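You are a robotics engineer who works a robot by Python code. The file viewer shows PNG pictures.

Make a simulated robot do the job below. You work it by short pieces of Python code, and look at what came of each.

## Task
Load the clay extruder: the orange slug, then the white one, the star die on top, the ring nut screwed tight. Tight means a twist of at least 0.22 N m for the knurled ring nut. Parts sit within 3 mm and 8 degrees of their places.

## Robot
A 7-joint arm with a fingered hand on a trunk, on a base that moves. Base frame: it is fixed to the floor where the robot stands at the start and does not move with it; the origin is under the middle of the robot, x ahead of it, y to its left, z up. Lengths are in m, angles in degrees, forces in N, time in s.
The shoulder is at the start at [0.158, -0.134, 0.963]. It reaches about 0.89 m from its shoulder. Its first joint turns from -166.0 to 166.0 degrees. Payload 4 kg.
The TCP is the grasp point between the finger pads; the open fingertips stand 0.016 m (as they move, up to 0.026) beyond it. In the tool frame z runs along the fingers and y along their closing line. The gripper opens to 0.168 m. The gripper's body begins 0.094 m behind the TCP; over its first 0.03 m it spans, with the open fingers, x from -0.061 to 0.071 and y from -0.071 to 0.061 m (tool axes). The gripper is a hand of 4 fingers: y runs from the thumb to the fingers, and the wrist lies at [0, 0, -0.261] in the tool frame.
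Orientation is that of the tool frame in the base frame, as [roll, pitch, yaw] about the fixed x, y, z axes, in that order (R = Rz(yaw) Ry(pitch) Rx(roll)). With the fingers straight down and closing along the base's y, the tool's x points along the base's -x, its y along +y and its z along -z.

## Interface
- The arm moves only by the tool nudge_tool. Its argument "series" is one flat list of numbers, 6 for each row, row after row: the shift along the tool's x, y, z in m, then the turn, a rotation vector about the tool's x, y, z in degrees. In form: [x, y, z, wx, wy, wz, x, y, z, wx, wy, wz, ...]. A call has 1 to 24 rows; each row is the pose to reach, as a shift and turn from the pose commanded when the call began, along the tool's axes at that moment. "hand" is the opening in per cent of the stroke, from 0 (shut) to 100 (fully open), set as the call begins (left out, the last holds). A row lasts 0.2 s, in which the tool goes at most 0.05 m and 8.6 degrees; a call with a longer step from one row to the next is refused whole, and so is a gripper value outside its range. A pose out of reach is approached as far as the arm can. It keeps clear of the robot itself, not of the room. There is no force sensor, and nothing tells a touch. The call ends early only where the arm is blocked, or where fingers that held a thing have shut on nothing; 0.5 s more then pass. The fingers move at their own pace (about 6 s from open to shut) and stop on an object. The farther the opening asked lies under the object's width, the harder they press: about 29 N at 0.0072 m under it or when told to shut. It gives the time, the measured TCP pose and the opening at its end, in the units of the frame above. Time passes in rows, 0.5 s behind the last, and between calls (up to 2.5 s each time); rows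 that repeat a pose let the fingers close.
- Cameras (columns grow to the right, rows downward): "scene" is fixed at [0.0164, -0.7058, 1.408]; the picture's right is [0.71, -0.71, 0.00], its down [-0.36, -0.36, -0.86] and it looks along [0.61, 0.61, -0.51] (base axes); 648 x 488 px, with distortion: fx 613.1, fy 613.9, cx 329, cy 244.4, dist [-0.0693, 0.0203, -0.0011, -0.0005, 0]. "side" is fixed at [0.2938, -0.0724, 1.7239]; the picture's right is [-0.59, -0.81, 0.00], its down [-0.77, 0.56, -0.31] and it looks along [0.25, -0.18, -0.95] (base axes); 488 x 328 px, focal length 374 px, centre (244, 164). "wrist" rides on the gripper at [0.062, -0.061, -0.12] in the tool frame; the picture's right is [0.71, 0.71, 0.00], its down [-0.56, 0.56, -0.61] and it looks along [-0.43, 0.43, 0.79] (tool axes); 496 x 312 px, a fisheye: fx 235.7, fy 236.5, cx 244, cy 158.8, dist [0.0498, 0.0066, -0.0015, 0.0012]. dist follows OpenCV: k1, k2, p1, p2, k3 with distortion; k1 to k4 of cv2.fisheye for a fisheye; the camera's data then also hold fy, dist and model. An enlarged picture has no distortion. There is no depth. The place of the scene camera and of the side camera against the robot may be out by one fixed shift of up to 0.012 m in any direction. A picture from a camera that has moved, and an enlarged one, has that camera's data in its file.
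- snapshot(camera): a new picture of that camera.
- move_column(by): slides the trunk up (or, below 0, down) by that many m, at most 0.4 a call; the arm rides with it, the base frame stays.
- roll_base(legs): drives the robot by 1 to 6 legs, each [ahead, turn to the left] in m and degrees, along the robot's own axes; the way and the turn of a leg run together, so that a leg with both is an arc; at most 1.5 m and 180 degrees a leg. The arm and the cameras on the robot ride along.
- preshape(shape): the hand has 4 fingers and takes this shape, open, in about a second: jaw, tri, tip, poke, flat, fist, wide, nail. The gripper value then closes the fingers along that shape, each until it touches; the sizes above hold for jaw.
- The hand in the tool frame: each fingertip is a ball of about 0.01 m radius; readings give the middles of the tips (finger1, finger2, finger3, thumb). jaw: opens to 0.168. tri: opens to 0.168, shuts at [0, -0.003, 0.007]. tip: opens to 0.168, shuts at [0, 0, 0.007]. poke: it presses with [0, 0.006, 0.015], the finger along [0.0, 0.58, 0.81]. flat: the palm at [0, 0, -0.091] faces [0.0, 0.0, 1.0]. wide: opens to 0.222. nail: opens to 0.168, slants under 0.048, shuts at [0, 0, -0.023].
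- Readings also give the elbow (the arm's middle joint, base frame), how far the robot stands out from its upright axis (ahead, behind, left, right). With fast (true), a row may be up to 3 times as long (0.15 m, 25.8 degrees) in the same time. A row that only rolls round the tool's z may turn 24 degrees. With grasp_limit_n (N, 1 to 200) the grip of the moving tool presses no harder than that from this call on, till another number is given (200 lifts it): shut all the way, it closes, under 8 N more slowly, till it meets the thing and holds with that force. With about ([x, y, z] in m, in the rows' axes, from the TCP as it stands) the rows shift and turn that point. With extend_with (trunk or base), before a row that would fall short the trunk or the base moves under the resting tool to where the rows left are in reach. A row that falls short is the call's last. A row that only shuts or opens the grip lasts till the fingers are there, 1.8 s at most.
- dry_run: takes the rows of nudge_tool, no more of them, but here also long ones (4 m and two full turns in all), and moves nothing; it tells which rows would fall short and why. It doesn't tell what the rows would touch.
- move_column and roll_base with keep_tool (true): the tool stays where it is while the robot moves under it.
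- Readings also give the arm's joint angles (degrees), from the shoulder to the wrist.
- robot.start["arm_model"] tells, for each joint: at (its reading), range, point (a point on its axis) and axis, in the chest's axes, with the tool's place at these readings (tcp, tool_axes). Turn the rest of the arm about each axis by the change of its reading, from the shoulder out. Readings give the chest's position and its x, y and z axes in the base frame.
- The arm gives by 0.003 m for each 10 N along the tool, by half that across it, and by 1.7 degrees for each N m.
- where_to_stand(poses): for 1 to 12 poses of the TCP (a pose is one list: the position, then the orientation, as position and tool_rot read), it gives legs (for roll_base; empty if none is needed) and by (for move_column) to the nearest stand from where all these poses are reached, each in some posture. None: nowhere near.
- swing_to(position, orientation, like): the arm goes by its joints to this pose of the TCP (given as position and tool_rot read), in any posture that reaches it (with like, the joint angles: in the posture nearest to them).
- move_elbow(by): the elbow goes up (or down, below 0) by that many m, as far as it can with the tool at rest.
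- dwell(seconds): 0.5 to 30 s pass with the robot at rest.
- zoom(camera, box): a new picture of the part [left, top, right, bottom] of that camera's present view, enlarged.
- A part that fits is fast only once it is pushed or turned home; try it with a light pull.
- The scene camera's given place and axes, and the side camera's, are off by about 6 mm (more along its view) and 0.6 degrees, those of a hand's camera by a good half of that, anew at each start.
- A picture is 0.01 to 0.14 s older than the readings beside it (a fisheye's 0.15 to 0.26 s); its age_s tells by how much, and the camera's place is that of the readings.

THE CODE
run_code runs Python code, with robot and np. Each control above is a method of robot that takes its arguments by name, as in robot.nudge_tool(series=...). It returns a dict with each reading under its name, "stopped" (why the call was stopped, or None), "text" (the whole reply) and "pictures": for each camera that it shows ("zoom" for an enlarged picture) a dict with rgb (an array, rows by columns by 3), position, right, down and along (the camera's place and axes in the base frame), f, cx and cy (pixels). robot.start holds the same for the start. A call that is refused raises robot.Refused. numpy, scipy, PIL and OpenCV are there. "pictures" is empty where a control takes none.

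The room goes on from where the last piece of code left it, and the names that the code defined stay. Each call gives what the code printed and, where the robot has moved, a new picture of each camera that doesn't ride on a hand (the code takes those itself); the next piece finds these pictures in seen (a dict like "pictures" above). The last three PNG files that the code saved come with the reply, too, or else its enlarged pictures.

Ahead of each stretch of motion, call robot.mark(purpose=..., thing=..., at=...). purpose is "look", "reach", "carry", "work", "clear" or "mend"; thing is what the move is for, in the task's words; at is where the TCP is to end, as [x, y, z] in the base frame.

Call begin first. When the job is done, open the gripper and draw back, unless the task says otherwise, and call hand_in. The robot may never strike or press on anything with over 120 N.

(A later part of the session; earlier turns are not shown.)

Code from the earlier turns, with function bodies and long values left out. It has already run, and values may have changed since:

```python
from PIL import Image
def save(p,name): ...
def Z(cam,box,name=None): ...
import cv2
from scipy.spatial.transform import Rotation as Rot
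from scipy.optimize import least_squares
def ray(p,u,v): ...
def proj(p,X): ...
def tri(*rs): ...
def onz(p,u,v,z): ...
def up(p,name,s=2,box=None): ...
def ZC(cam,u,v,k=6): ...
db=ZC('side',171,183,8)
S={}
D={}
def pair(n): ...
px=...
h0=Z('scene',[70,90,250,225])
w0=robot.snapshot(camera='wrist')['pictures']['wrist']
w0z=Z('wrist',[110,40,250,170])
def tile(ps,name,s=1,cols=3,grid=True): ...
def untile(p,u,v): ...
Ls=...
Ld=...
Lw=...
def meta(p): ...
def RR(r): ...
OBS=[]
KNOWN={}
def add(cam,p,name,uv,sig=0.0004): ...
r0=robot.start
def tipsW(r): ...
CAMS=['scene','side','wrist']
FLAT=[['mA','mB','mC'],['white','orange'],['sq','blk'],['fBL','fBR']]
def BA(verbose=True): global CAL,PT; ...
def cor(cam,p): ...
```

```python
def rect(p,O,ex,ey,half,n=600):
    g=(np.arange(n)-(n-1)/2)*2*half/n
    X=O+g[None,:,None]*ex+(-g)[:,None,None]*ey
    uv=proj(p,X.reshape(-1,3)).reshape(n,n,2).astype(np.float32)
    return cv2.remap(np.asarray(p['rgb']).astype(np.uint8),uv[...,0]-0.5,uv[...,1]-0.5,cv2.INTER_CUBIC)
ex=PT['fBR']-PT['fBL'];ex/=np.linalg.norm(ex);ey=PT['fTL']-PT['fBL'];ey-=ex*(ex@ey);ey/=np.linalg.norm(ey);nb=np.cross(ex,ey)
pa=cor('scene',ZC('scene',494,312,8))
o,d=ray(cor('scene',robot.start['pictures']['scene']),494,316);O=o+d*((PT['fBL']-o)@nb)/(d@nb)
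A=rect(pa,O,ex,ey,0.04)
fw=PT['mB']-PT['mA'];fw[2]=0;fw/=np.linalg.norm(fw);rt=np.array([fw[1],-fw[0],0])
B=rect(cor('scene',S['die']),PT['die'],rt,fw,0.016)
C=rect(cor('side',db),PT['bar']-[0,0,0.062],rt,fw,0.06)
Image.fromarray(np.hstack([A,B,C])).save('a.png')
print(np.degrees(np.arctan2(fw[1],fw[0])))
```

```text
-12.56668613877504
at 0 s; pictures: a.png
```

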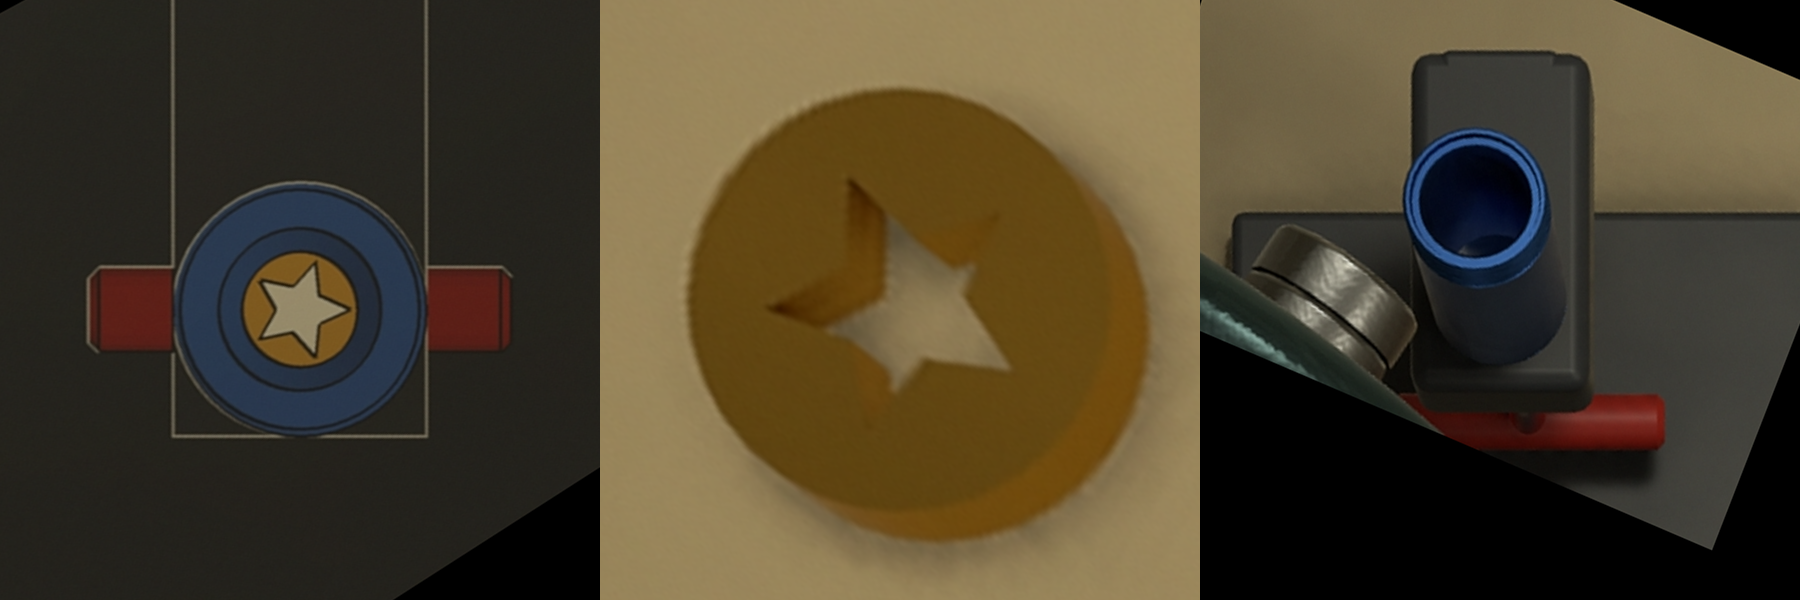

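```python
from scipy.interpolate import PchipInterpolator
def Ry(yaw): return Rot.from_euler('xyz',[180,0,yaw],degrees=True).as_matrix()
CMD=dict(p=np.array(r0['position'],float),R=Ry(180.))
LOG=[];last=r0
def rows_of(poses):
    out=[]
    for p,R in poses:
        out+=list(CMD['R'].T@(np.array(p)-CMD['p']))+list(Rot.from_matrix(CMD['R'].T@R).as_rotvec(degrees=True))
    return [float(x) for x in out]
def show(r):
    print('t',r['clock'],'pos',r['position'],'cmd',CMD['p'],'rot',r['tool_rot'],'open',r['opening'],'stopped',r['stopped']);print(' tips',r['fingertips'],'q',r['joint angles'])
def send(poses,**kw):
    global last
    r=robot.nudge_tool(series=rows_of(poses),**kw)
    CMD['p'],CMD['R']=np.array(poses[-1][0],float),poses[-1][1]
    last=r;LOG.append((CMD['p'].copy(),CMD['R'].copy(),{k:v for k,v in r.items() if k!='pictures'}));show(r)
    if r['stopped']: print(r['text'])
    return r
def bez(ctrl,R1=None,n=12,rspan=(0,1)):
    C=np.array([CMD['p']]+[np.array(c,float) for c in ctrl]);k=len(C)-1
    from math import comb
    t=np.linspace(0,1,400);Pp=sum(comb(k,i)*((1-t)**(k-i)*t**i)[:,None]*C[i] for i in range(k+1))
    L=np.r_[0,np.cumsum(np.linalg.norm(np.diff(Pp,axis=0),axis=1))]+t*1e-9;L/=L[-1]
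    R1=CMD['R'] if R1 is None else R1
    rv=Rot.from_matrix(CMD['R'].T@R1).as_rotvec()
    out=[]
    for i in range(1,n+1):
        u=i/n;s=u*u*(3-2*u)
        a=np.clip((u-rspan[0])/(rspan[1]-rspan[0]),0,1);a=a*a*(3-2*a)
        out.append((np.array([np.interp(s,L,Pp[:,j]) for j in range(3)]),CMD['R']@Rot.from_rotvec(rv*a).as_matrix()))
    return out
def hold(n): return [(CMD['p'].copy(),CMD['R'].copy())]*n
def pct(w): return float(100*w/0.168)
for nm,p,y in [('orange',PT['orange'],120),('bar',PT['bar']+[0,0,0.06],95),('white',PT['white'],95),('die',PT['die'],65),('nut',PT['nut'],120),('bar2',PT['bar']+[0,0,0.02],5)]:
    r=robot.dry_run(series=rows_of([(p,Ry(y))]));print(nm,r['text'])
print(robot.where_to_stand(poses=[list(PT['orange'])+[180,0,120],list(PT['bar']+[0,0,0.06])+[180,0,95],list(PT['die'])+[180,0,65]])['text'])
```

```text
orange would fall short: row 1 (row 1: the arm can't take that pose from this posture; short by 0.008 m and 1.0 degrees; no clear posture reaches the last pose from here; it does with the base 0.1 m ahead and 0.0 to the left; it does with the tool turned by [-4.0, -14.0, 0.0] degrees about the base axes; with extend_with the robot looks for a place from which the rows are in reach)
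fingertips at the last pose, as now bent (base frame): [[0.569, -0.385, 0.807], [0.696, -0.419, 0.807], [0.662, -0.546, 0.807], [0.535, -0.512, 0.807]]
bar every row is in reach
fingertips at the last pose, as now bent (base frame): [[0.536, 0.022, 1.032], [0.637, -0.063, 1.032], [0.552, -0.164, 1.032], [0.451, -0.079, 1.032]]
white every row is in reach
fingertips at the last pose, as now bent (base frame): [[0.471, -0.24, 0.807], [0.571, -0.324, 0.807], [0.487, -0.425, 0.807], [0.386, -0.341, 0.807]]
die every row is in reach
fingertips at the last pose, as now bent (base frame): [[0.681, -0.125, 0.784], [0.726, -0.249, 0.784], [0.603, -0.294, 0.784], [0.558, -0.17, 0.784]]
nut every row is in reach
fingertips at the last pose, as now bent (base frame): [[0.545, -0.188, 0.798], [0.672, -0.222, 0.798], [0.638, -0.349, 0.798], [0.511, -0.315, 0.798]]
bar2 every row is in reach
fingertips at the last pose, as now bent (base frame): [[0.637, -0.063, 0.992], [0.552, -0.164, 0.992], [0.451, -0.079, 0.992], [0.536, 0.021, 0.992]]
legs: [[0.0, -45.0], [0.1061, 0.0], [0.0, 45.0]]
by: 0.0
at 0 s; pictures: scene, side
```

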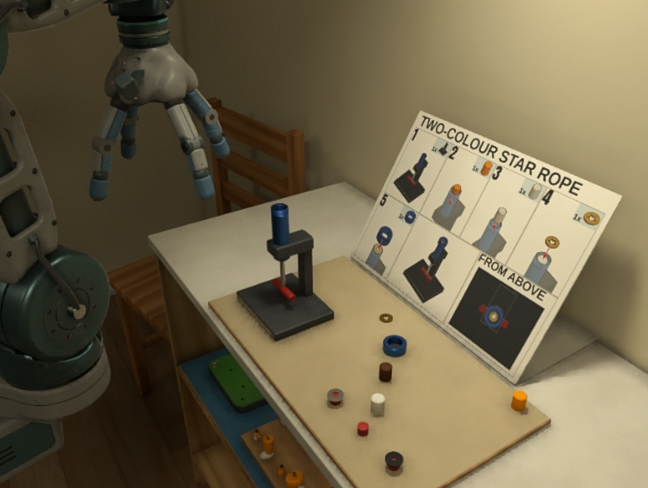

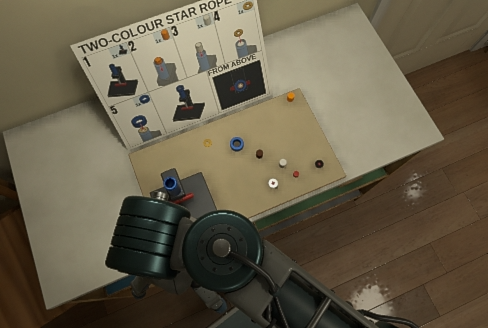

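```python
wz=Z('wrist',[230,0,440,110]);a=np.clip(np.asarray(wz['rgb'])*2.0,0,255).astype(np.uint8);Image.fromarray(a).resize((992,992)).save('a.png')
sz=Z('scene',[0,200,330,488]);a=np.clip(np.asarray(sz['rgb'])*2.0,0,255).astype(np.uint8);Image.fromarray(a).save('b.png')
for z in (0.1,0.2,0.3,0.4): print(z,onz(cor('wrist',w0),695/2.2,80/2.2,z))
sc=cor('scene',r0['pictures']['scene'])
for uv in ((108,290),(108,380),(65,445)):
    o,d=ray(sc,*uv);print([o+d*(y-o[1])/d[1] for y in (-0.2,-0.1,0)])
```

```text
0.1 [0.2107 0.2503 0.1   ]
0.2 [0.2214 0.2196 0.2   ]
0.3 [0.2321 0.1889 0.3   ]
0.4 [0.2428 0.1581 0.4   ]
[array([ 0.2106, -0.2   ,  1.0536]), array([ 0.2494, -0.1   ,  0.9855]), array([0.2882, 0.    , 0.9173])]
[array([ 0.1885, -0.2   ,  0.9485]), array([ 0.2229, -0.1   ,  0.8596]), array([0.2573, 0.    , 0.7707])]
[array([ 0.1274, -0.2   ,  0.8965]), array([ 0.1497, -0.1   ,  0.7973]), array([0.172 , 0.    , 0.6981])]
at 0 s; pictures: a.png, b.png
```

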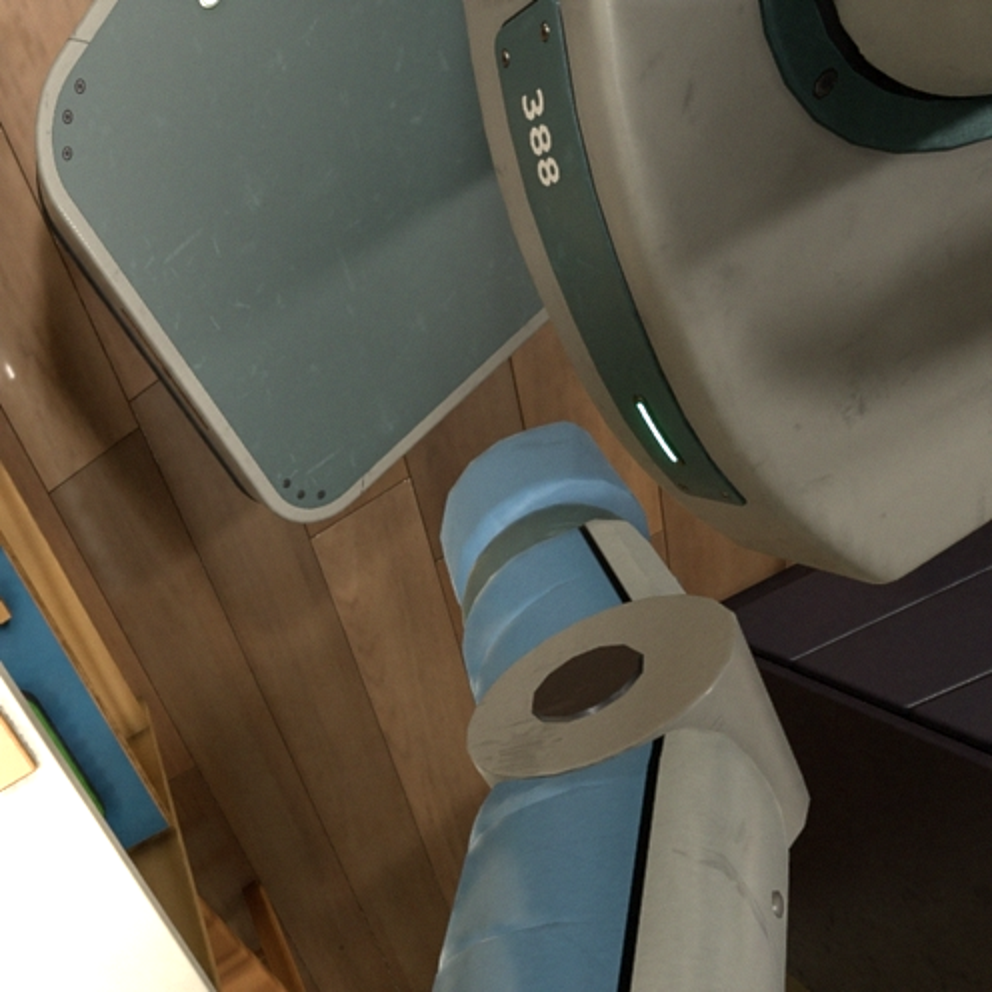

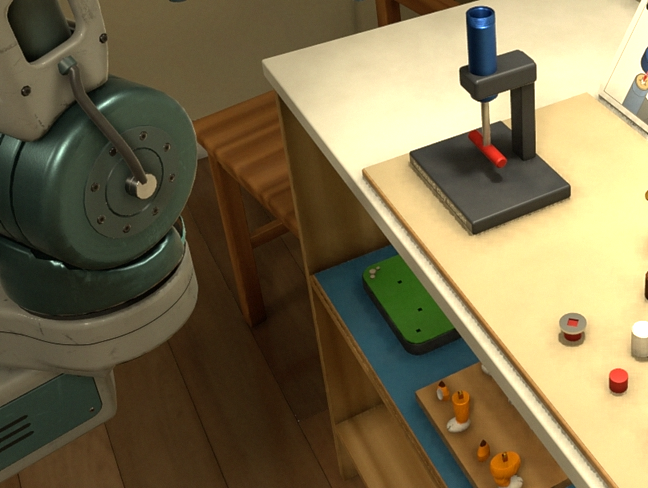

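```python
robot.mark(purpose='reach',thing='orange slug',at=[0.446,-0.0285,1.081])
r=robot.roll_base(legs=[[0.06,0]]);print(r['text']);last=r;r1=r
CMD['p']=np.array(r['position'],float);CMD['R']=Ry(r['tool_rot'][2])
print(robot.dry_run(series=rows_of([(PT['orange'],Ry(120))]))['text'])
w1=robot.snapshot(camera='wrist');print(w1['text']);w1=w1['pictures']['wrist'];up(w1,'a.png',2)
print(meta(w1))
```

```text
clock: 1.2
position: [0.4465, -0.0291, 1.0828]
tool_rot: [-180.0, 0.1, -179.9]
opening: 0.1677
shape: jaw
fingertips: [[0.0924, 0.0, 0.0069], [-0.0001, 0.0932, 0.007], [-0.093, 0.0, 0.0067], [0.0001, -0.0927, 0.0069]]
joint angles: [53.6, -71.1, -14.4, 104.3, -25.8, 90.1, -46.7]
elbow: [0.189, -0.1425, 1.306]
trunk travel left (down, up): [-0.527, 0.063]
robot x, y, heading: [0.0593, 0.001, -0.1]
stands out: [0.491, 0.255, 0.267, 0.267]
chest position: [0.06, -0.0001, 1.0434]
chest axes: [[1.0, 0.0, -0.0005], [0.0, 1.0, 0.0], [0.0005, 0.0, 1.0]]
every row is in reach
fingertips at the last pose, as now bent (base frame): [[0.568, -0.385, 0.805], [0.695, -0.419, 0.805], [0.661, -0.546, 0.805], [0.534, -0.512, 0.805]]
taken
{'position': array([ 0.3827, -0.0889,  1.202 ]), 'right': array([-0.7082,  0.706 , -0.0024]), 'down': array([0.5563, 0.5601, 0.6138]), 'along': array([ 0.4347,  0.4334, -0.7895]), 'f': 235.7, 'cx': 244.0, 'cy': 158.8, 'fy': 236.5, 'dist': array([ 0.0498,  0.0066, -0.0015,  0.0012]), 'model': 'fisheye', 'age_s': 0.192}
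at 1 s; pictures: scene, side, a.png
```

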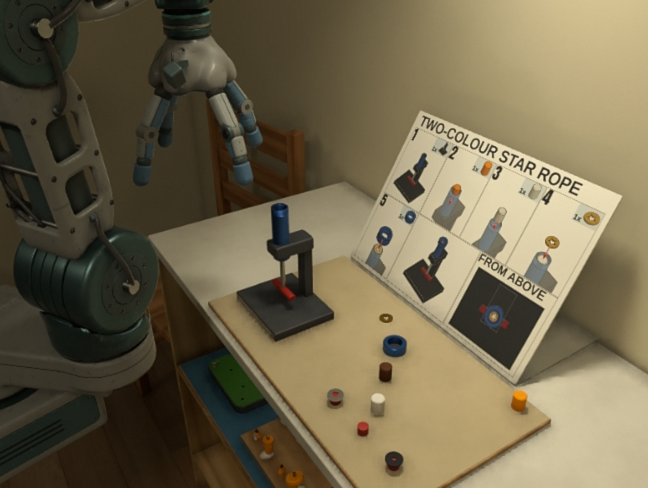

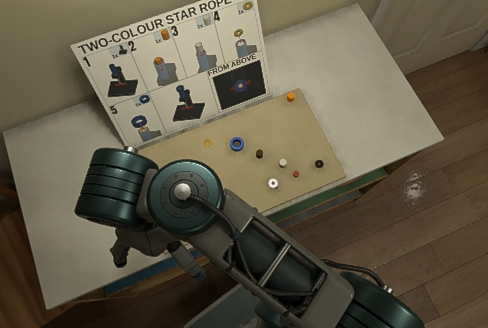

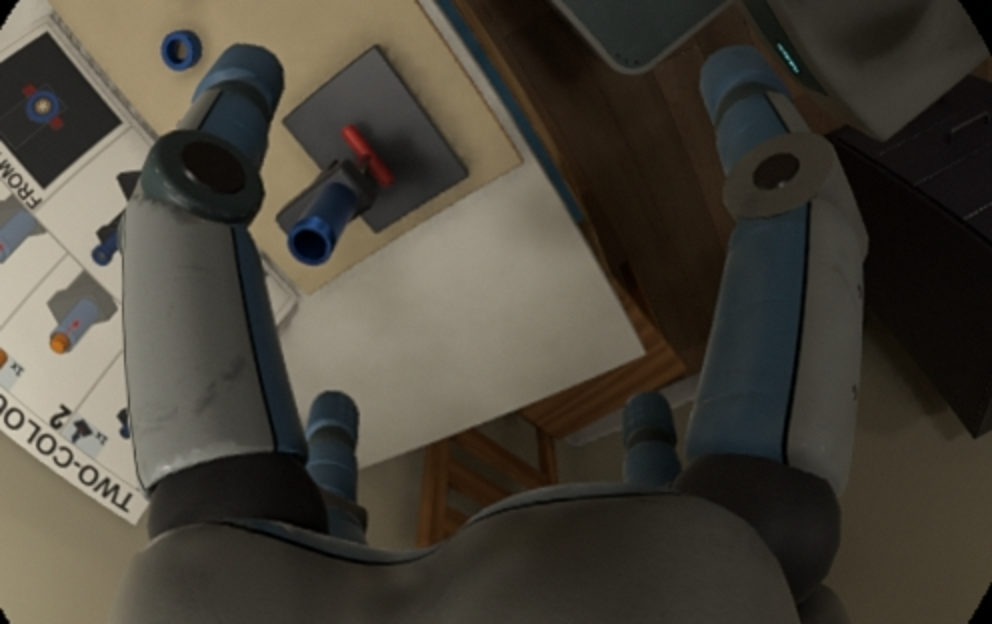

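```python
def wz_at(X,w,k=8):
    uv=proj(cor('wrist',w),X)[0]
    h=496/k/2
    return Z('wrist',[float(max(uv[0]-h,0)),float(max(uv[1]-h,0)),float(min(uv[0]+h,496)),float(min(uv[1]+h,312))])
Lw1={n:wz_at(PT[n],w1,12) for n in ['bar','mA','mB','nut','tA','bTL']}
tile(Lw1.values(),'a.png')
for i,(n,p) in enumerate(Lw1.items()): print(n,proj(cor('wrist',p),PT[n])[0]-98+[300*(i%3),300*(i//3)],p['f'])
```

```text
bar [158.7791 156.1304] 1850.3
mA [445.9183 156.6703] 1850.3
mB [757.3065 152.8796] 1850.3
nut [176.6364 474.3361] 1367.1
tA [442.7436 445.8737] 1850.3
bTL [776.4945 429.8117] 1321.6
at 1 s; pictures: a.png
```

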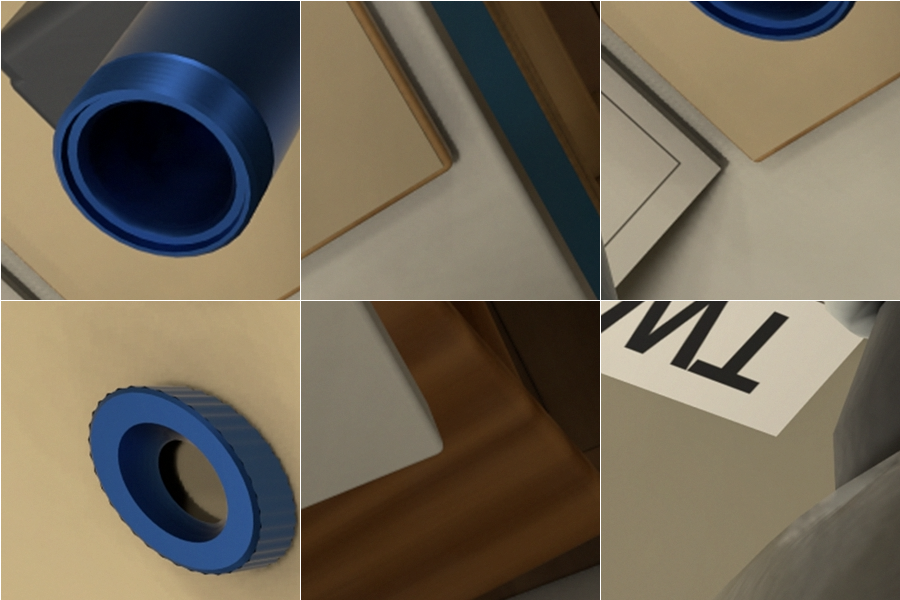

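```python
for n,k,uv in [('bar','bar',(153,173)),('mA','mA',(443,165)),('mB','mB',(758,157)),('fBL','mB',(680,163)),('nut','nut',(173,483)),('tA','tA',(440,449)),('bTL','bTL',(776,436))]: add('wrist',Lw1[k],n,untile(Lw1[k],*uv),0.001 if n=='tA' else 0.0004)
tgt=PT['orange']+[0,0,0.05]
path=bez([[0.47,-0.25,1.083],[tgt[0],tgt[1],1.02],tgt],Ry(120),n=22)
print(robot.dry_run(series=rows_of(path))['text'])
robot.mark(purpose='reach',thing='orange slug',at=[float(x) for x in PT['orange']])
r=send(path,hand=pct(0.042));r2=r
w2=robot.snapshot(camera='wrist')['pictures']['wrist'];up(w2,'a.png',2)
s2=ZC('scene',520,370,5);up(s2,'b.png',1.5)
```

```text
every row is in reach
fingertips at the last pose, as now bent (base frame): [[0.568, -0.385, 0.855], [0.695, -0.419, 0.855], [0.661, -0.546, 0.855], [0.534, -0.512, 0.855]]
t 6.0 pos [0.6141, -0.4654, 0.8636] cmd [ 0.6161 -0.4658  0.8626] rot [179.9, -0.1, 120.1] open 0.0414 stopped None
 tips [[0.0306, 0.0008, 0.0072], [0.0004, 0.0302, 0.0067], [-0.03, 0.0004, 0.007], [0.0001, -0.03, 0.007]] q [42.1, 1.6, 52.4, 55.0, -0.5, 72.8, -73.4]
at 6 s; pictures: scene, side, a.png, b.png
```

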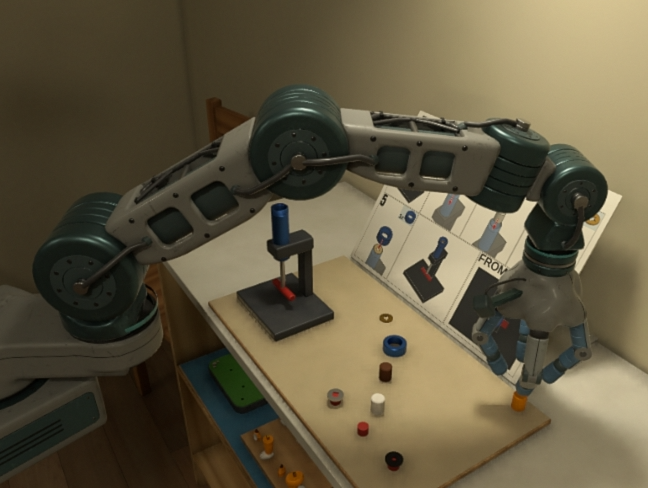

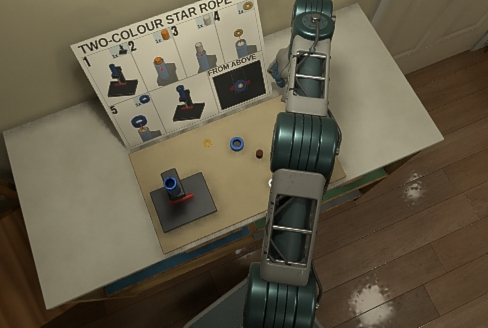

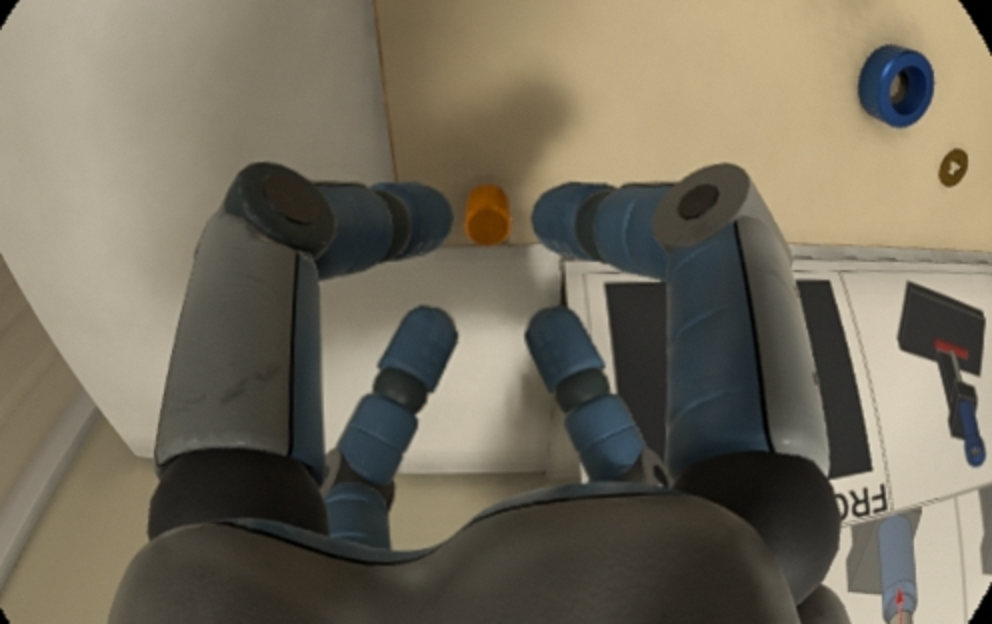

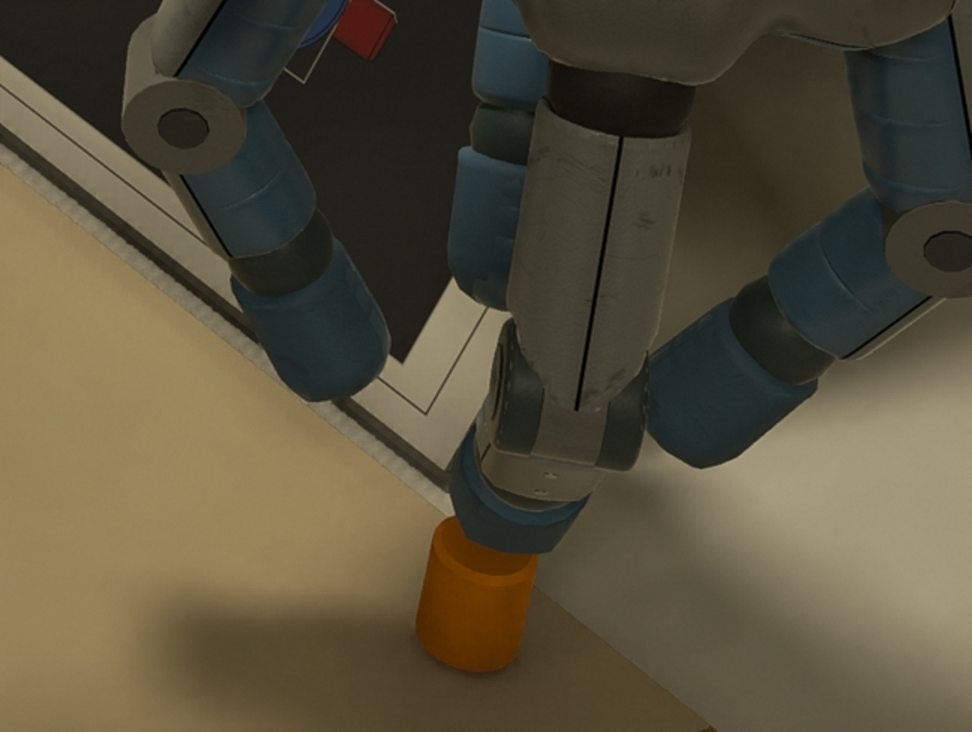

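```python
AM=r0['arm_model']
def FK(r,q=None):
    q=np.array(r['joint angles'] if q is None else q)
    p=np.array(AM['tcp']);R=np.array(AM['tool_axes']).T
    for i in reversed(range(7)):
        a=np.array(AM['axis'][i]);a=a/np.linalg.norm(a)
        M=Rot.from_rotvec(a*np.radians(q[i]-AM['at'][i])).as_matrix();c=np.array(AM['point'][i])
        p=c+M@(p-c);R=M@R
    C=np.array(r['chest axes']).T
    return np.array(r['chest position'])+C@p,Rot.from_matrix(C@R).as_euler('xyz',degrees=True)
def tcp_from_cam(w):
    A=np.array([w['right'],w['down'],w['along']]);A0=np.array([w0['right'],w0['down'],w0['along']])
    R=A.T@A0@RR(r0)
    return np.array(w['position'])-R@np.array([0.062,-0.061,-0.12]),Rot.from_matrix(R).as_euler('xyz',degrees=True)
for r_,w_ in ((r0,w0),(r1,w1),(r2,w2)): print(r_['position'],r_['tool_rot'],FK(r_),tcp_from_cam(w_),r_['chest position'])
Lw2={n:wz_at(PT[n],w2,8) for n in ['orange','nut','die','fBR']}
tile(Lw2.values(),'a.png')
for i,(n,p) in enumerate(Lw2.items()): print(n,proj(cor('wrist',p),PT[n])[0]-98+[300*(i%3),300*(i//3)],p['f'])
w2z=Z('wrist',[180,70,310,200]);up(w2z,'b.png',2)
print(proj(cor('wrist',w2z),tipsW(r2))*2, proj(cor('scene',s2),tipsW(r2))*1.5)
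```

```text
[0.386, -0.0285, 1.0813] [179.9, 0.1, -179.9] (array([ 0.3858, -0.0281,  1.0833]), array([-179.957 ,    0.018 , -179.9957])) (array([ 0.3853, -0.0282,  1.0807]), array([ 179.9,    0.1, -179.9])) [0.0001, -0.0002, 1.0446]
[0.4465, -0.0291, 1.0828] [-180.0, 0.1, -179.9] (array([ 0.4458, -0.028 ,  1.0819]), array([-179.957 ,   -0.0106, -179.9957])) (array([ 0.4448, -0.0276,  1.0822]), array([ 179.9437,    0.1112, -179.8334])) [0.06, -0.0001, 1.0434]
[0.6141, -0.4654, 0.8636] [179.9, -0.1, 120.1] (array([ 0.6157, -0.4648,  0.8636]), array([179.9165,  -0.2447, 120.1818])) (array([ 0.6129, -0.4669,  0.8627]), array([179.6854,  -0.1751, 120.0772])) [0.0608, -0.0003, 1.0441]
orange [148.4302 157.6215] 1804.7
nut [399.4374 185.4803] 616.4
die [766.3271 168.1295] 778.5
fBR [139.9342 456.4192] 1761.4
[[808.0199 333.972 ]
 [751.8939 738.3899]
 [308.5188 739.8891]
 [270.5856 333.0059]] [[339.3705 333.1929]
 [513.4026 253.1705]
 [695.3444 393.4628]
 [519.5182 481.9532]]
at 6 s; pictures: a.png, b.png
```

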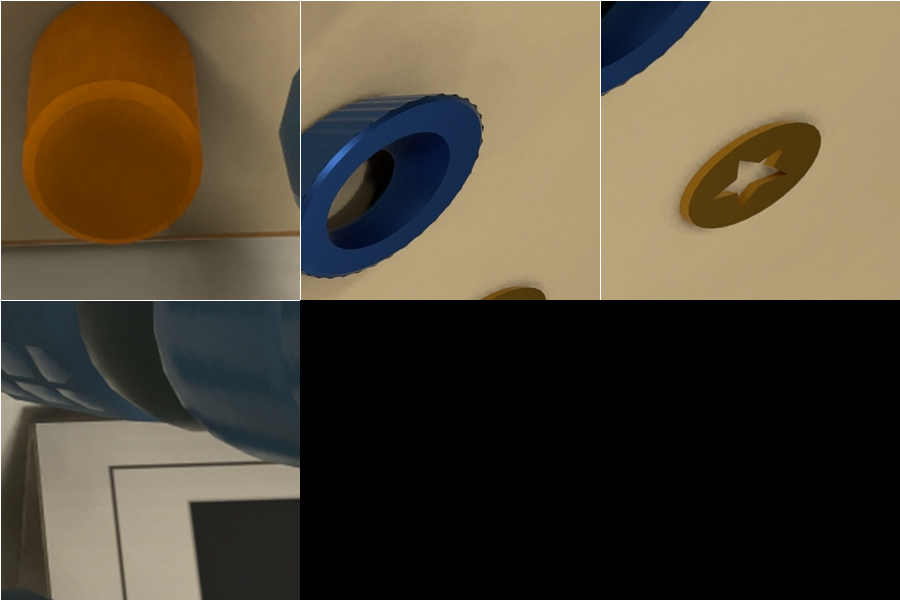

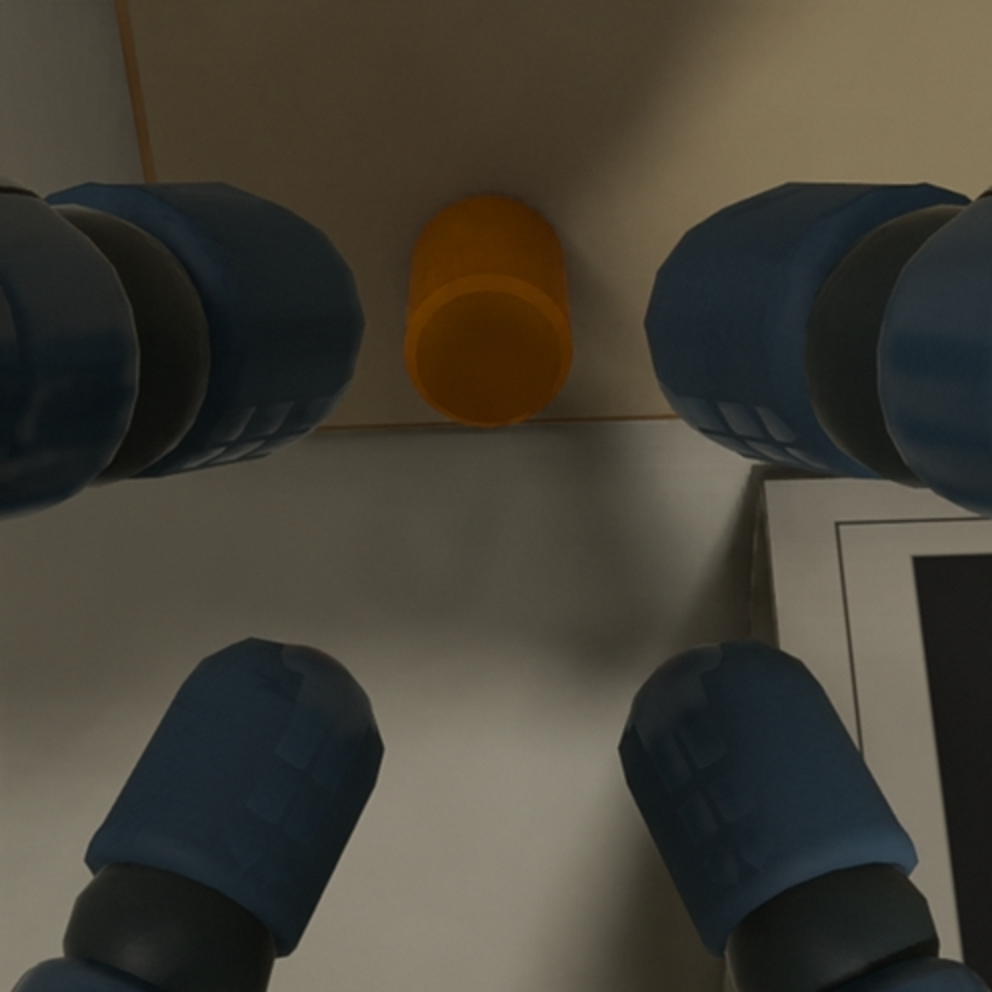

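```python
def orth(A):
    U,_,Vt=np.linalg.svd(np.array(A,float));return U@Vt
AW=orth([[0.7071,0.7071,0],[-0.558,0.558,-0.614],[-0.434,0.434,0.789]]);PW=np.array([0.062,-0.061,-0.12])
VIEW={}
def addview(v,r,w):
    A=orth([w['right'],w['down'],w['along']]);Rc=A.T@AW;pc=np.array(w['position'])-Rc@PW
    pf,ef=FK(r)
    p=(np.array(r['position'])+pc+pf)/3
    R=orth(RR(r)+Rc+Rot.from_euler('xyz',ef,degrees=True).as_matrix())
    VIEW[v]=dict(p=p,R=R,tips=np.array(r['fingertips']),cmd=CMD['p'].copy())
addview(0,r0,w0);addview(1,r1,w1);addview(2,r2,w2)
for o in OBS:
    if o['cam']=='wrist': o['v']=0 if o['o'][0]<0.35 else 1
def add(cam,p,name,uv,sig=0.0004,v=None):
    o,d=ray(p,*uv);A2=orth([p['right'],p['down'],p['along']])
    OBS.append(dict(cam=cam,o=o,A=A2,dc=A2@d,name=name,sig=sig,v=v))
for n,k,uv in [('orange','orange',(113,167)),('nut','nut',(391,189)),('die','die',(755,176)),('fBR','fBR',(111,467)),('kBR','fBR',(190,502)),('bBR','fBR',(36,423))]: add('wrist',Lw2[k],n,untile(Lw2[k],*uv),0.0005 if n in('nut','die') else 0.0002,2)
for i,uv in enumerate([(770,325),(718,738),(285,738),(240,325)]): add('wrist',w2z,f't2_{i}',np.array(uv)/2,0.0005,2)
add('scene',s2,'t2_0',np.array([332,344])/1.5,0.0007);add('scene',s2,'t2_2',np.array([703,408])/1.5,0.0007)
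def BA(verbose=True,only=None):
    global CAL,PT,TV
    ist=lambda n:n[0]=='t' and '_' in n
    names=sorted({o['name'] for o in OBS if not ist(o['name'])})
    names=[n for n in names if sum(o['name']==n for o in OBS)>1]
    obs=[o for o in OBS if o['name'] in names or ist(o['name'])]
    X0=[tri(*[(o['o'],o['A'].T@o['dc']) for o in obs if o['name']==n])[0] for n in names]
    vs=sorted(VIEW);k0=18+6*len(vs)
    def unpack(x):
        cal={c:(x[6*i:6*i+3],x[6*i+3:6*i+6]) for i,c in enumerate(CAMS)}
        tv={v:(VIEW[v]['p']+x[18+6*i:21+6*i],Rot.from_rotvec(x[21+6*i:24+6*i]).as_matrix()@VIEW[v]['R']) for i,v in enumerate(vs)}
        pt={n:x[k0+3*i:k0+3+3*i] for i,n in enumerate(names)}
        for v in vs:
            for j in range(4): pt[f't{v}_{j}']=tv[v][0]+tv[v][1]@VIEW[v]['tips'][j]
        return cal,pt,tv
    def res(x):
        cal,pt,tv=unpack(x);r=[]
        Rm={c:Rot.from_rotvec(cal[c][1]).as_matrix() for c in CAMS}
        for o in obs:
            if o['cam']=='wrist': p,R=tv[o['v']];At=R@AW.T;o0=p+R@PW
            else: At=o['A'].T;o0=o['o']
            oo=o0+At@cal[o['cam']][0];d=At@Rm[o['cam']]@o['dc']
            e=pt[o['name']]-oo
            r+=list((e-d*(e@d))/o['sig'])
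        for c,st,sr in (('scene',0.008,0.5),('side',0.008,0.5),('wrist',0.003,0.35)):
            r+=list(cal[c][0]/st)+list(cal[c][1]/np.radians(sr))
        for i,v in enumerate(vs): r+=list(x[18+6*i:21+6*i]/0.0006)+list(x[21+6*i:24+6*i]/np.radians(0.08))
        for g in FLAT:
            for n in g[1:]: r.append((pt[n][2]-pt[g[0]][2])/0.0003)
        return np.array(r)
    s=least_squares(res,np.r_[np.zeros(k0),np.ravel(X0)],x_scale=0.001)
    CAL,PT,TV=unpack(s.x);sd=np.sqrt(np.diag(np.linalg.inv(s.jac.T@s.jac)))
    if verbose:
        print('cost',s.cost,len(obs))
        for c in CAMS: print(c,CAL[c][0]*1000,np.degrees(CAL[c][1]))
        for v in vs: print('view',v,TV[v][0],(TV[v][0]-VIEW[v]['p'])*1000,'vs cmd',(TV[v][0]-VIEW[v]['cmd'])*1000)
        for i,n in enumerate(names):
            if only is None or n in only: print(n,PT[n],np.round(sd[k0+3*i:k0+3+3*i]*1000,1))
        for i,o in enumerate(obs):
            e=np.linalg.norm(s.fun[3*i:3*i+3])
            if e>2: print('out',o['cam'],o.get('v'),o['name'],round(e*o['sig']*1000,2))
MAIN=['bar','die','nut','orange','white','mA']
BA(only=MAIN)
```

```text
cost 25.25575542849606 69
scene [-1.2909  7.3268  3.1979] [0.1042 0.1836 0.3099]
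side [ 0.2499 -2.2083  9.8156] [ 0.1227  0.1885 -0.2765]
wrist [-0.9264  2.0851  3.5079] [-0.1136 -0.203  -0.1434]
view 0 [ 0.3865 -0.0285  1.082 ] [ 0.8142 -0.111   0.3249] vs cmd [-229.578   437.2942  219.4057]
view 1 [ 0.445  -0.0286  1.0824] [-0.7083 -0.2112  0.1204] vs cmd [-171.1431  437.2209  219.7255]
view 2 [ 0.614  -0.4654  0.8629] [-0.1192  0.3391 -0.352 ] vs cmd [-2.1153  0.3746  0.2811]
bar [ 0.5444 -0.0721  0.9794] [0.7 0.7 0.8]
die [ 0.6417 -0.2104  0.7924] [0.9 0.6 1. ]
mA [0.4678 0.0341 0.7901] [0.9 0.9 1.1]
nut [ 0.5911 -0.2698  0.8062] [0.8 0.6 1. ]
orange [ 0.6155 -0.4665  0.8149] [0.8 0.6 1. ]
white [ 0.4785 -0.3334  0.8149] [0.6 0.6 0.9]
out scene None t2_2 2.2
at 6 s; pictures: none, as the robot has not moved
```

```python
OFF=np.array([-0.0019,0.0004,0.0002])
g=PT['orange']+[0,0,0.0015]
robot.mark(purpose='reach',thing='orange slug',at=[float(x) for x in g])
r=send(bez([g-OFF],n=7),hand=pct(0.032))
r=send(hold(2),hand=0,grasp_limit_n=8);r3=r
w3=robot.snapshot(camera='wrist')['pictures']['wrist']
w3z=Z('wrist',[180,70,310,200]);up(w3z,'a.png',2)
s3=ZC('scene',520,392,8);up(s3,'b.png',1.5)
```

```text
t 7.9 pos [0.6156, -0.4662, 0.8171] cmd [ 0.6174 -0.4669  0.8162] rot [179.9, -0.1, 120.1] open 0.0319 stopped None
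 tips [[0.025, -0.0004, 0.0058], [-0.0003, 0.0254, 0.006], [-0.0244, -0.0006, 0.0068], [-0.0002, -0.0256, 0.0067]] q [42.0, 1.7, 56.5, 56.9, -0.3, 66.7, -73.6]
t 9.2 pos [0.6156, -0.4662, 0.8169] cmd [ 0.6174 -0.4669  0.8162] rot [179.9, -0.1, 120.1] open 0.0135 stopped None
 tips [[0.0172, -0.0003, 0.006], [-0.0002, 0.0155, 0.0076], [-0.0161, -0.0001, 0.0073], [-0.0002, -0.0159, 0.0072]] q [42.0, 1.7, 56.5, 56.9, -0.3, 66.7, -73.5]
at 9 s; pictures: scene, side, a.png, b.png
```

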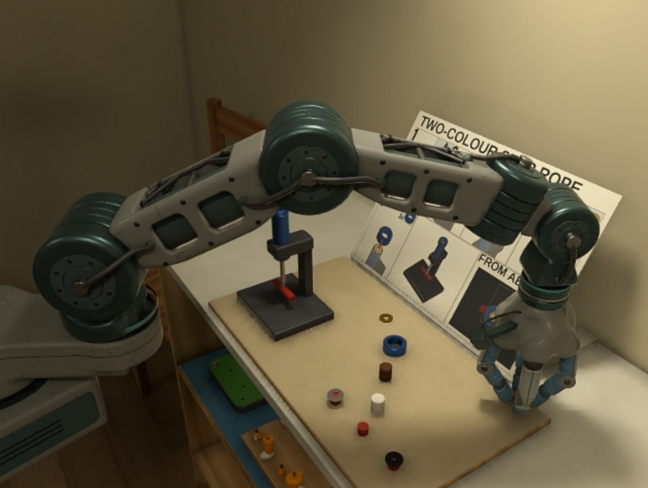

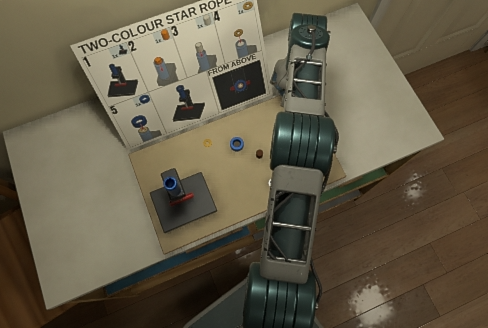

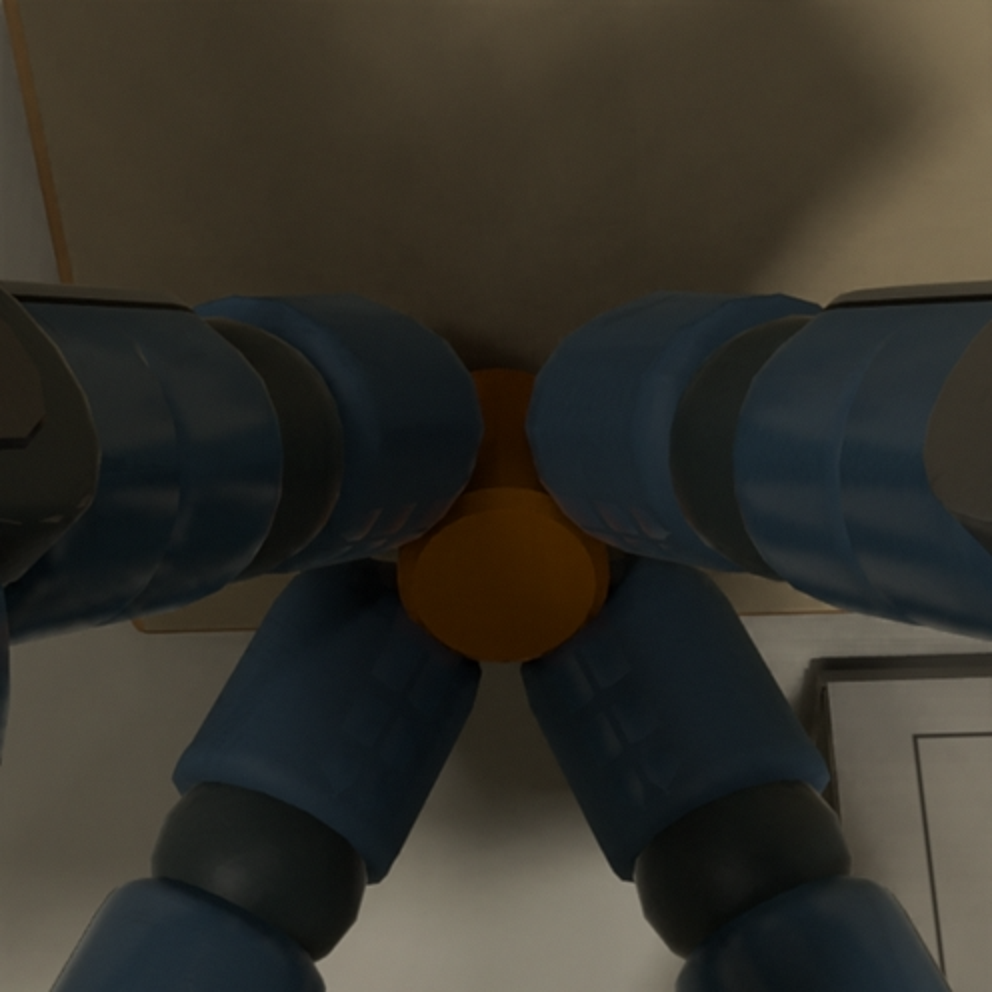

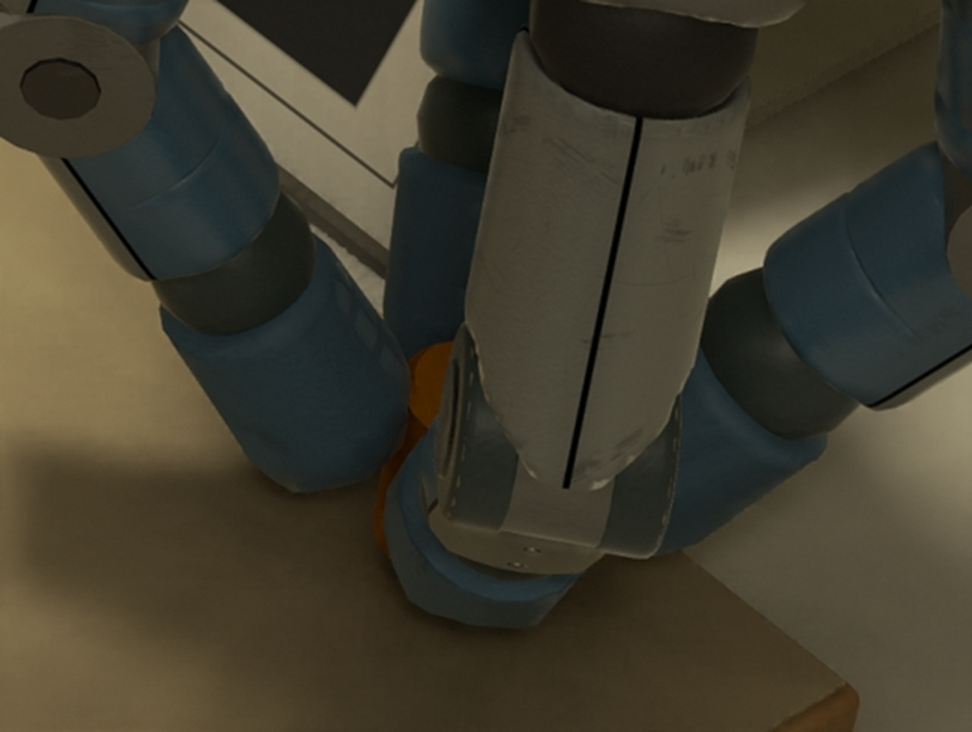

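```python
def wtool(p):
    q=dict(p);q['position']=PW+AW.T@CAL['wrist'][0]
    q['right'],q['down'],q['along']=(AW.T@Rot.from_rotvec(CAL['wrist'][1]).as_matrix()).T
    return q
def circ(c,r,n=60,ax=(0,0,1)):
    ax=np.array(ax,float);ax/=np.linalg.norm(ax);a=np.cross(ax,[0,1,0]);a/=np.linalg.norm(a);b=np.cross(ax,a)
    t=np.linspace(0,2*np.pi,n,endpoint=False);return np.array(c)+r*(np.cos(t)[:,None]*a+np.sin(t)[:,None]*b)
def over(q,sets,name,s=2,gain=1.6):
    a=np.clip(np.asarray(q['rgb']).astype(float)*gain,0,255).astype(np.uint8)
    a=cv2.resize(a,None,fx=s,fy=s,interpolation=cv2.INTER_CUBIC)
    cols=[(0,255,0),(255,0,255),(255,255,0),(0,255,255),(255,80,80),(255,255,255)]
    for i,X in enumerate(sets):
        for u,v in proj(q,X)*s: cv2.circle(a,(int(u),int(v)),1,cols[i%6],-1)
    Image.fromarray(a).save(name)
q=wtool(w3z)
for z in (-0.002,0,0.002,0.004): print(onz(q,503/2,585/2,z))
addview(3,r3,w3)
for n,uv,sg in [('mC',(146,621),0.0004),('fBR',(915,736),0.0002),('kBR',None,0),('bBR',(829,683),0.0003)]:
    if uv: add('wrist',w3z,n,np.array(uv)/2,sg,3)
BA(only=MAIN)
over(wtool(w3z),[circ([0,0,0.002],0.0081),circ([0,0,0.0258],0.00935),np.array(r3['fingertips'])],'a.png')
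```

```text
[ 0.0021 -0.0014 -0.002 ]
[ 0.0012 -0.0004  0.    ]
[0.0002 0.0006 0.002 ]
[-0.0008  0.0016  0.004 ]
cost 26.382480618960553 72
scene [-1.5461  7.4571  3.3214] [0.1171 0.1994 0.3018]
side [ 0.3752 -2.0378  9.8057] [ 0.135   0.1755 -0.2652]
wrist [-0.9063  2.0446  3.5146] [-0.1312 -0.2098 -0.1567]
view 0 [ 0.3865 -0.0285  1.082 ] [ 0.8128 -0.1119  0.3126] vs cmd [-229.5794  437.2933  219.3933]
view 1 [ 0.445  -0.0286  1.0823] [-0.7064 -0.2056  0.1132] vs cmd [-171.1411  437.2265  219.7183]
view 2 [ 0.6141 -0.4654  0.863 ] [-0.0568  0.4111 -0.2717] vs cmd [-2.0529  0.4466  0.3614]
view 3 [ 0.6156 -0.4666  0.8168] [-0.0609 -0.0778 -0.0595] vs cmd [-1.8416  0.2899  0.5597]
bar [ 0.5444 -0.0721  0.9795] [0.7 0.7 0.7]
die [ 0.6418 -0.2104  0.7925] [0.9 0.6 0.9]
mA [0.4679 0.0341 0.7901] [0.9 0.9 1. ]
nut [ 0.5911 -0.2697  0.8063] [0.7 0.5 0.9]
orange [ 0.6156 -0.4665  0.815 ] [0.8 0.5 0.9]
white [ 0.4786 -0.3333  0.815 ] [0.6 0.5 0.9]
out scene None t2_2 2.18
at 9 s; pictures: a.png
```

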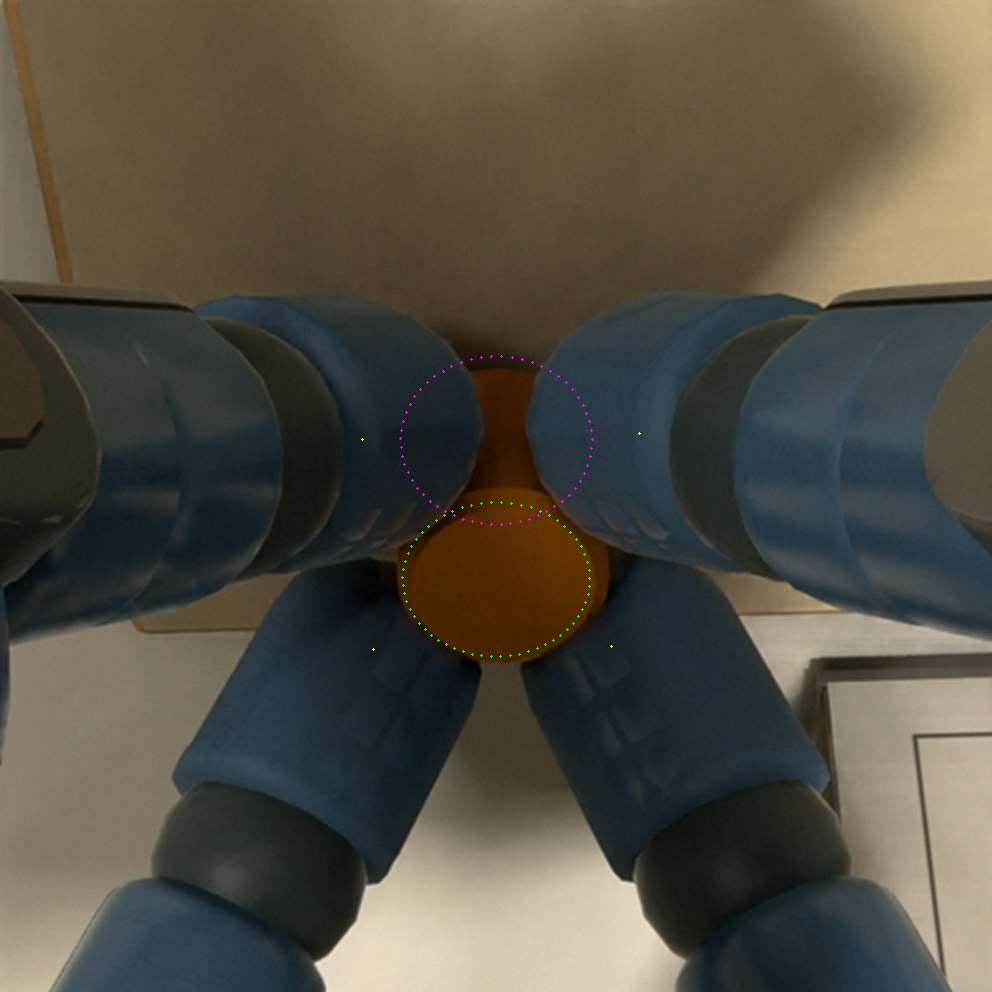

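```python
OFF=np.array([-0.0014,0.0003,0.0003])
h=PT['bar']+[0,0,0.035]
path=bez([[CMD['p'][0],CMD['p'][1],0.98],[0.56,-0.30,1.08],[h[0],h[1],1.09],h-OFF],Ry(95),n=24,rspan=(0.15,0.9))
print(robot.dry_run(series=rows_of(path))['text'])
robot.mark(purpose='carry',thing='orange slug',at=[float(x) for x in PT['bar']+[0,0,0.018]])
r4=send(path)
def look(tag):
    w=robot.snapshot(camera='wrist')['pictures']['wrist']
    wz=Z('wrist',[195,65,295,165]);s=ZC('scene',280,200,8)
    return w,wz,s
w4,w4z,s4=look(4);addview(4,r4,w4)
up(w4,'c.png',2)
over(wtool(w4z),[],'a.png');over(cor('scene',s4),[],'b.png',gain=2)
```

```text
every row is in reach
fingertips at the last pose, as now bent (base frame): [[0.543, -0.055, 1.007], [0.56, -0.07, 1.006], [0.546, -0.087, 1.006], [0.529, -0.073, 1.006]]
t 14.3 pos [0.5436, -0.0709, 1.014] cmd [ 0.5458 -0.0724  1.0142] rot [-179.7, 0.0, 95.1] open 0.0125 stopped None
 tips [[0.0164, 0.0, 0.0057], [-0.0002, 0.0155, 0.0076], [-0.0161, -0.0001, 0.0073], [-0.0002, -0.0159, 0.0072]] q [8.8, 1.0, -12.4, 116.2, 0.4, 76.5, -15.3]
at 14 s; pictures: scene, side, c.png, a.png, b.png
```

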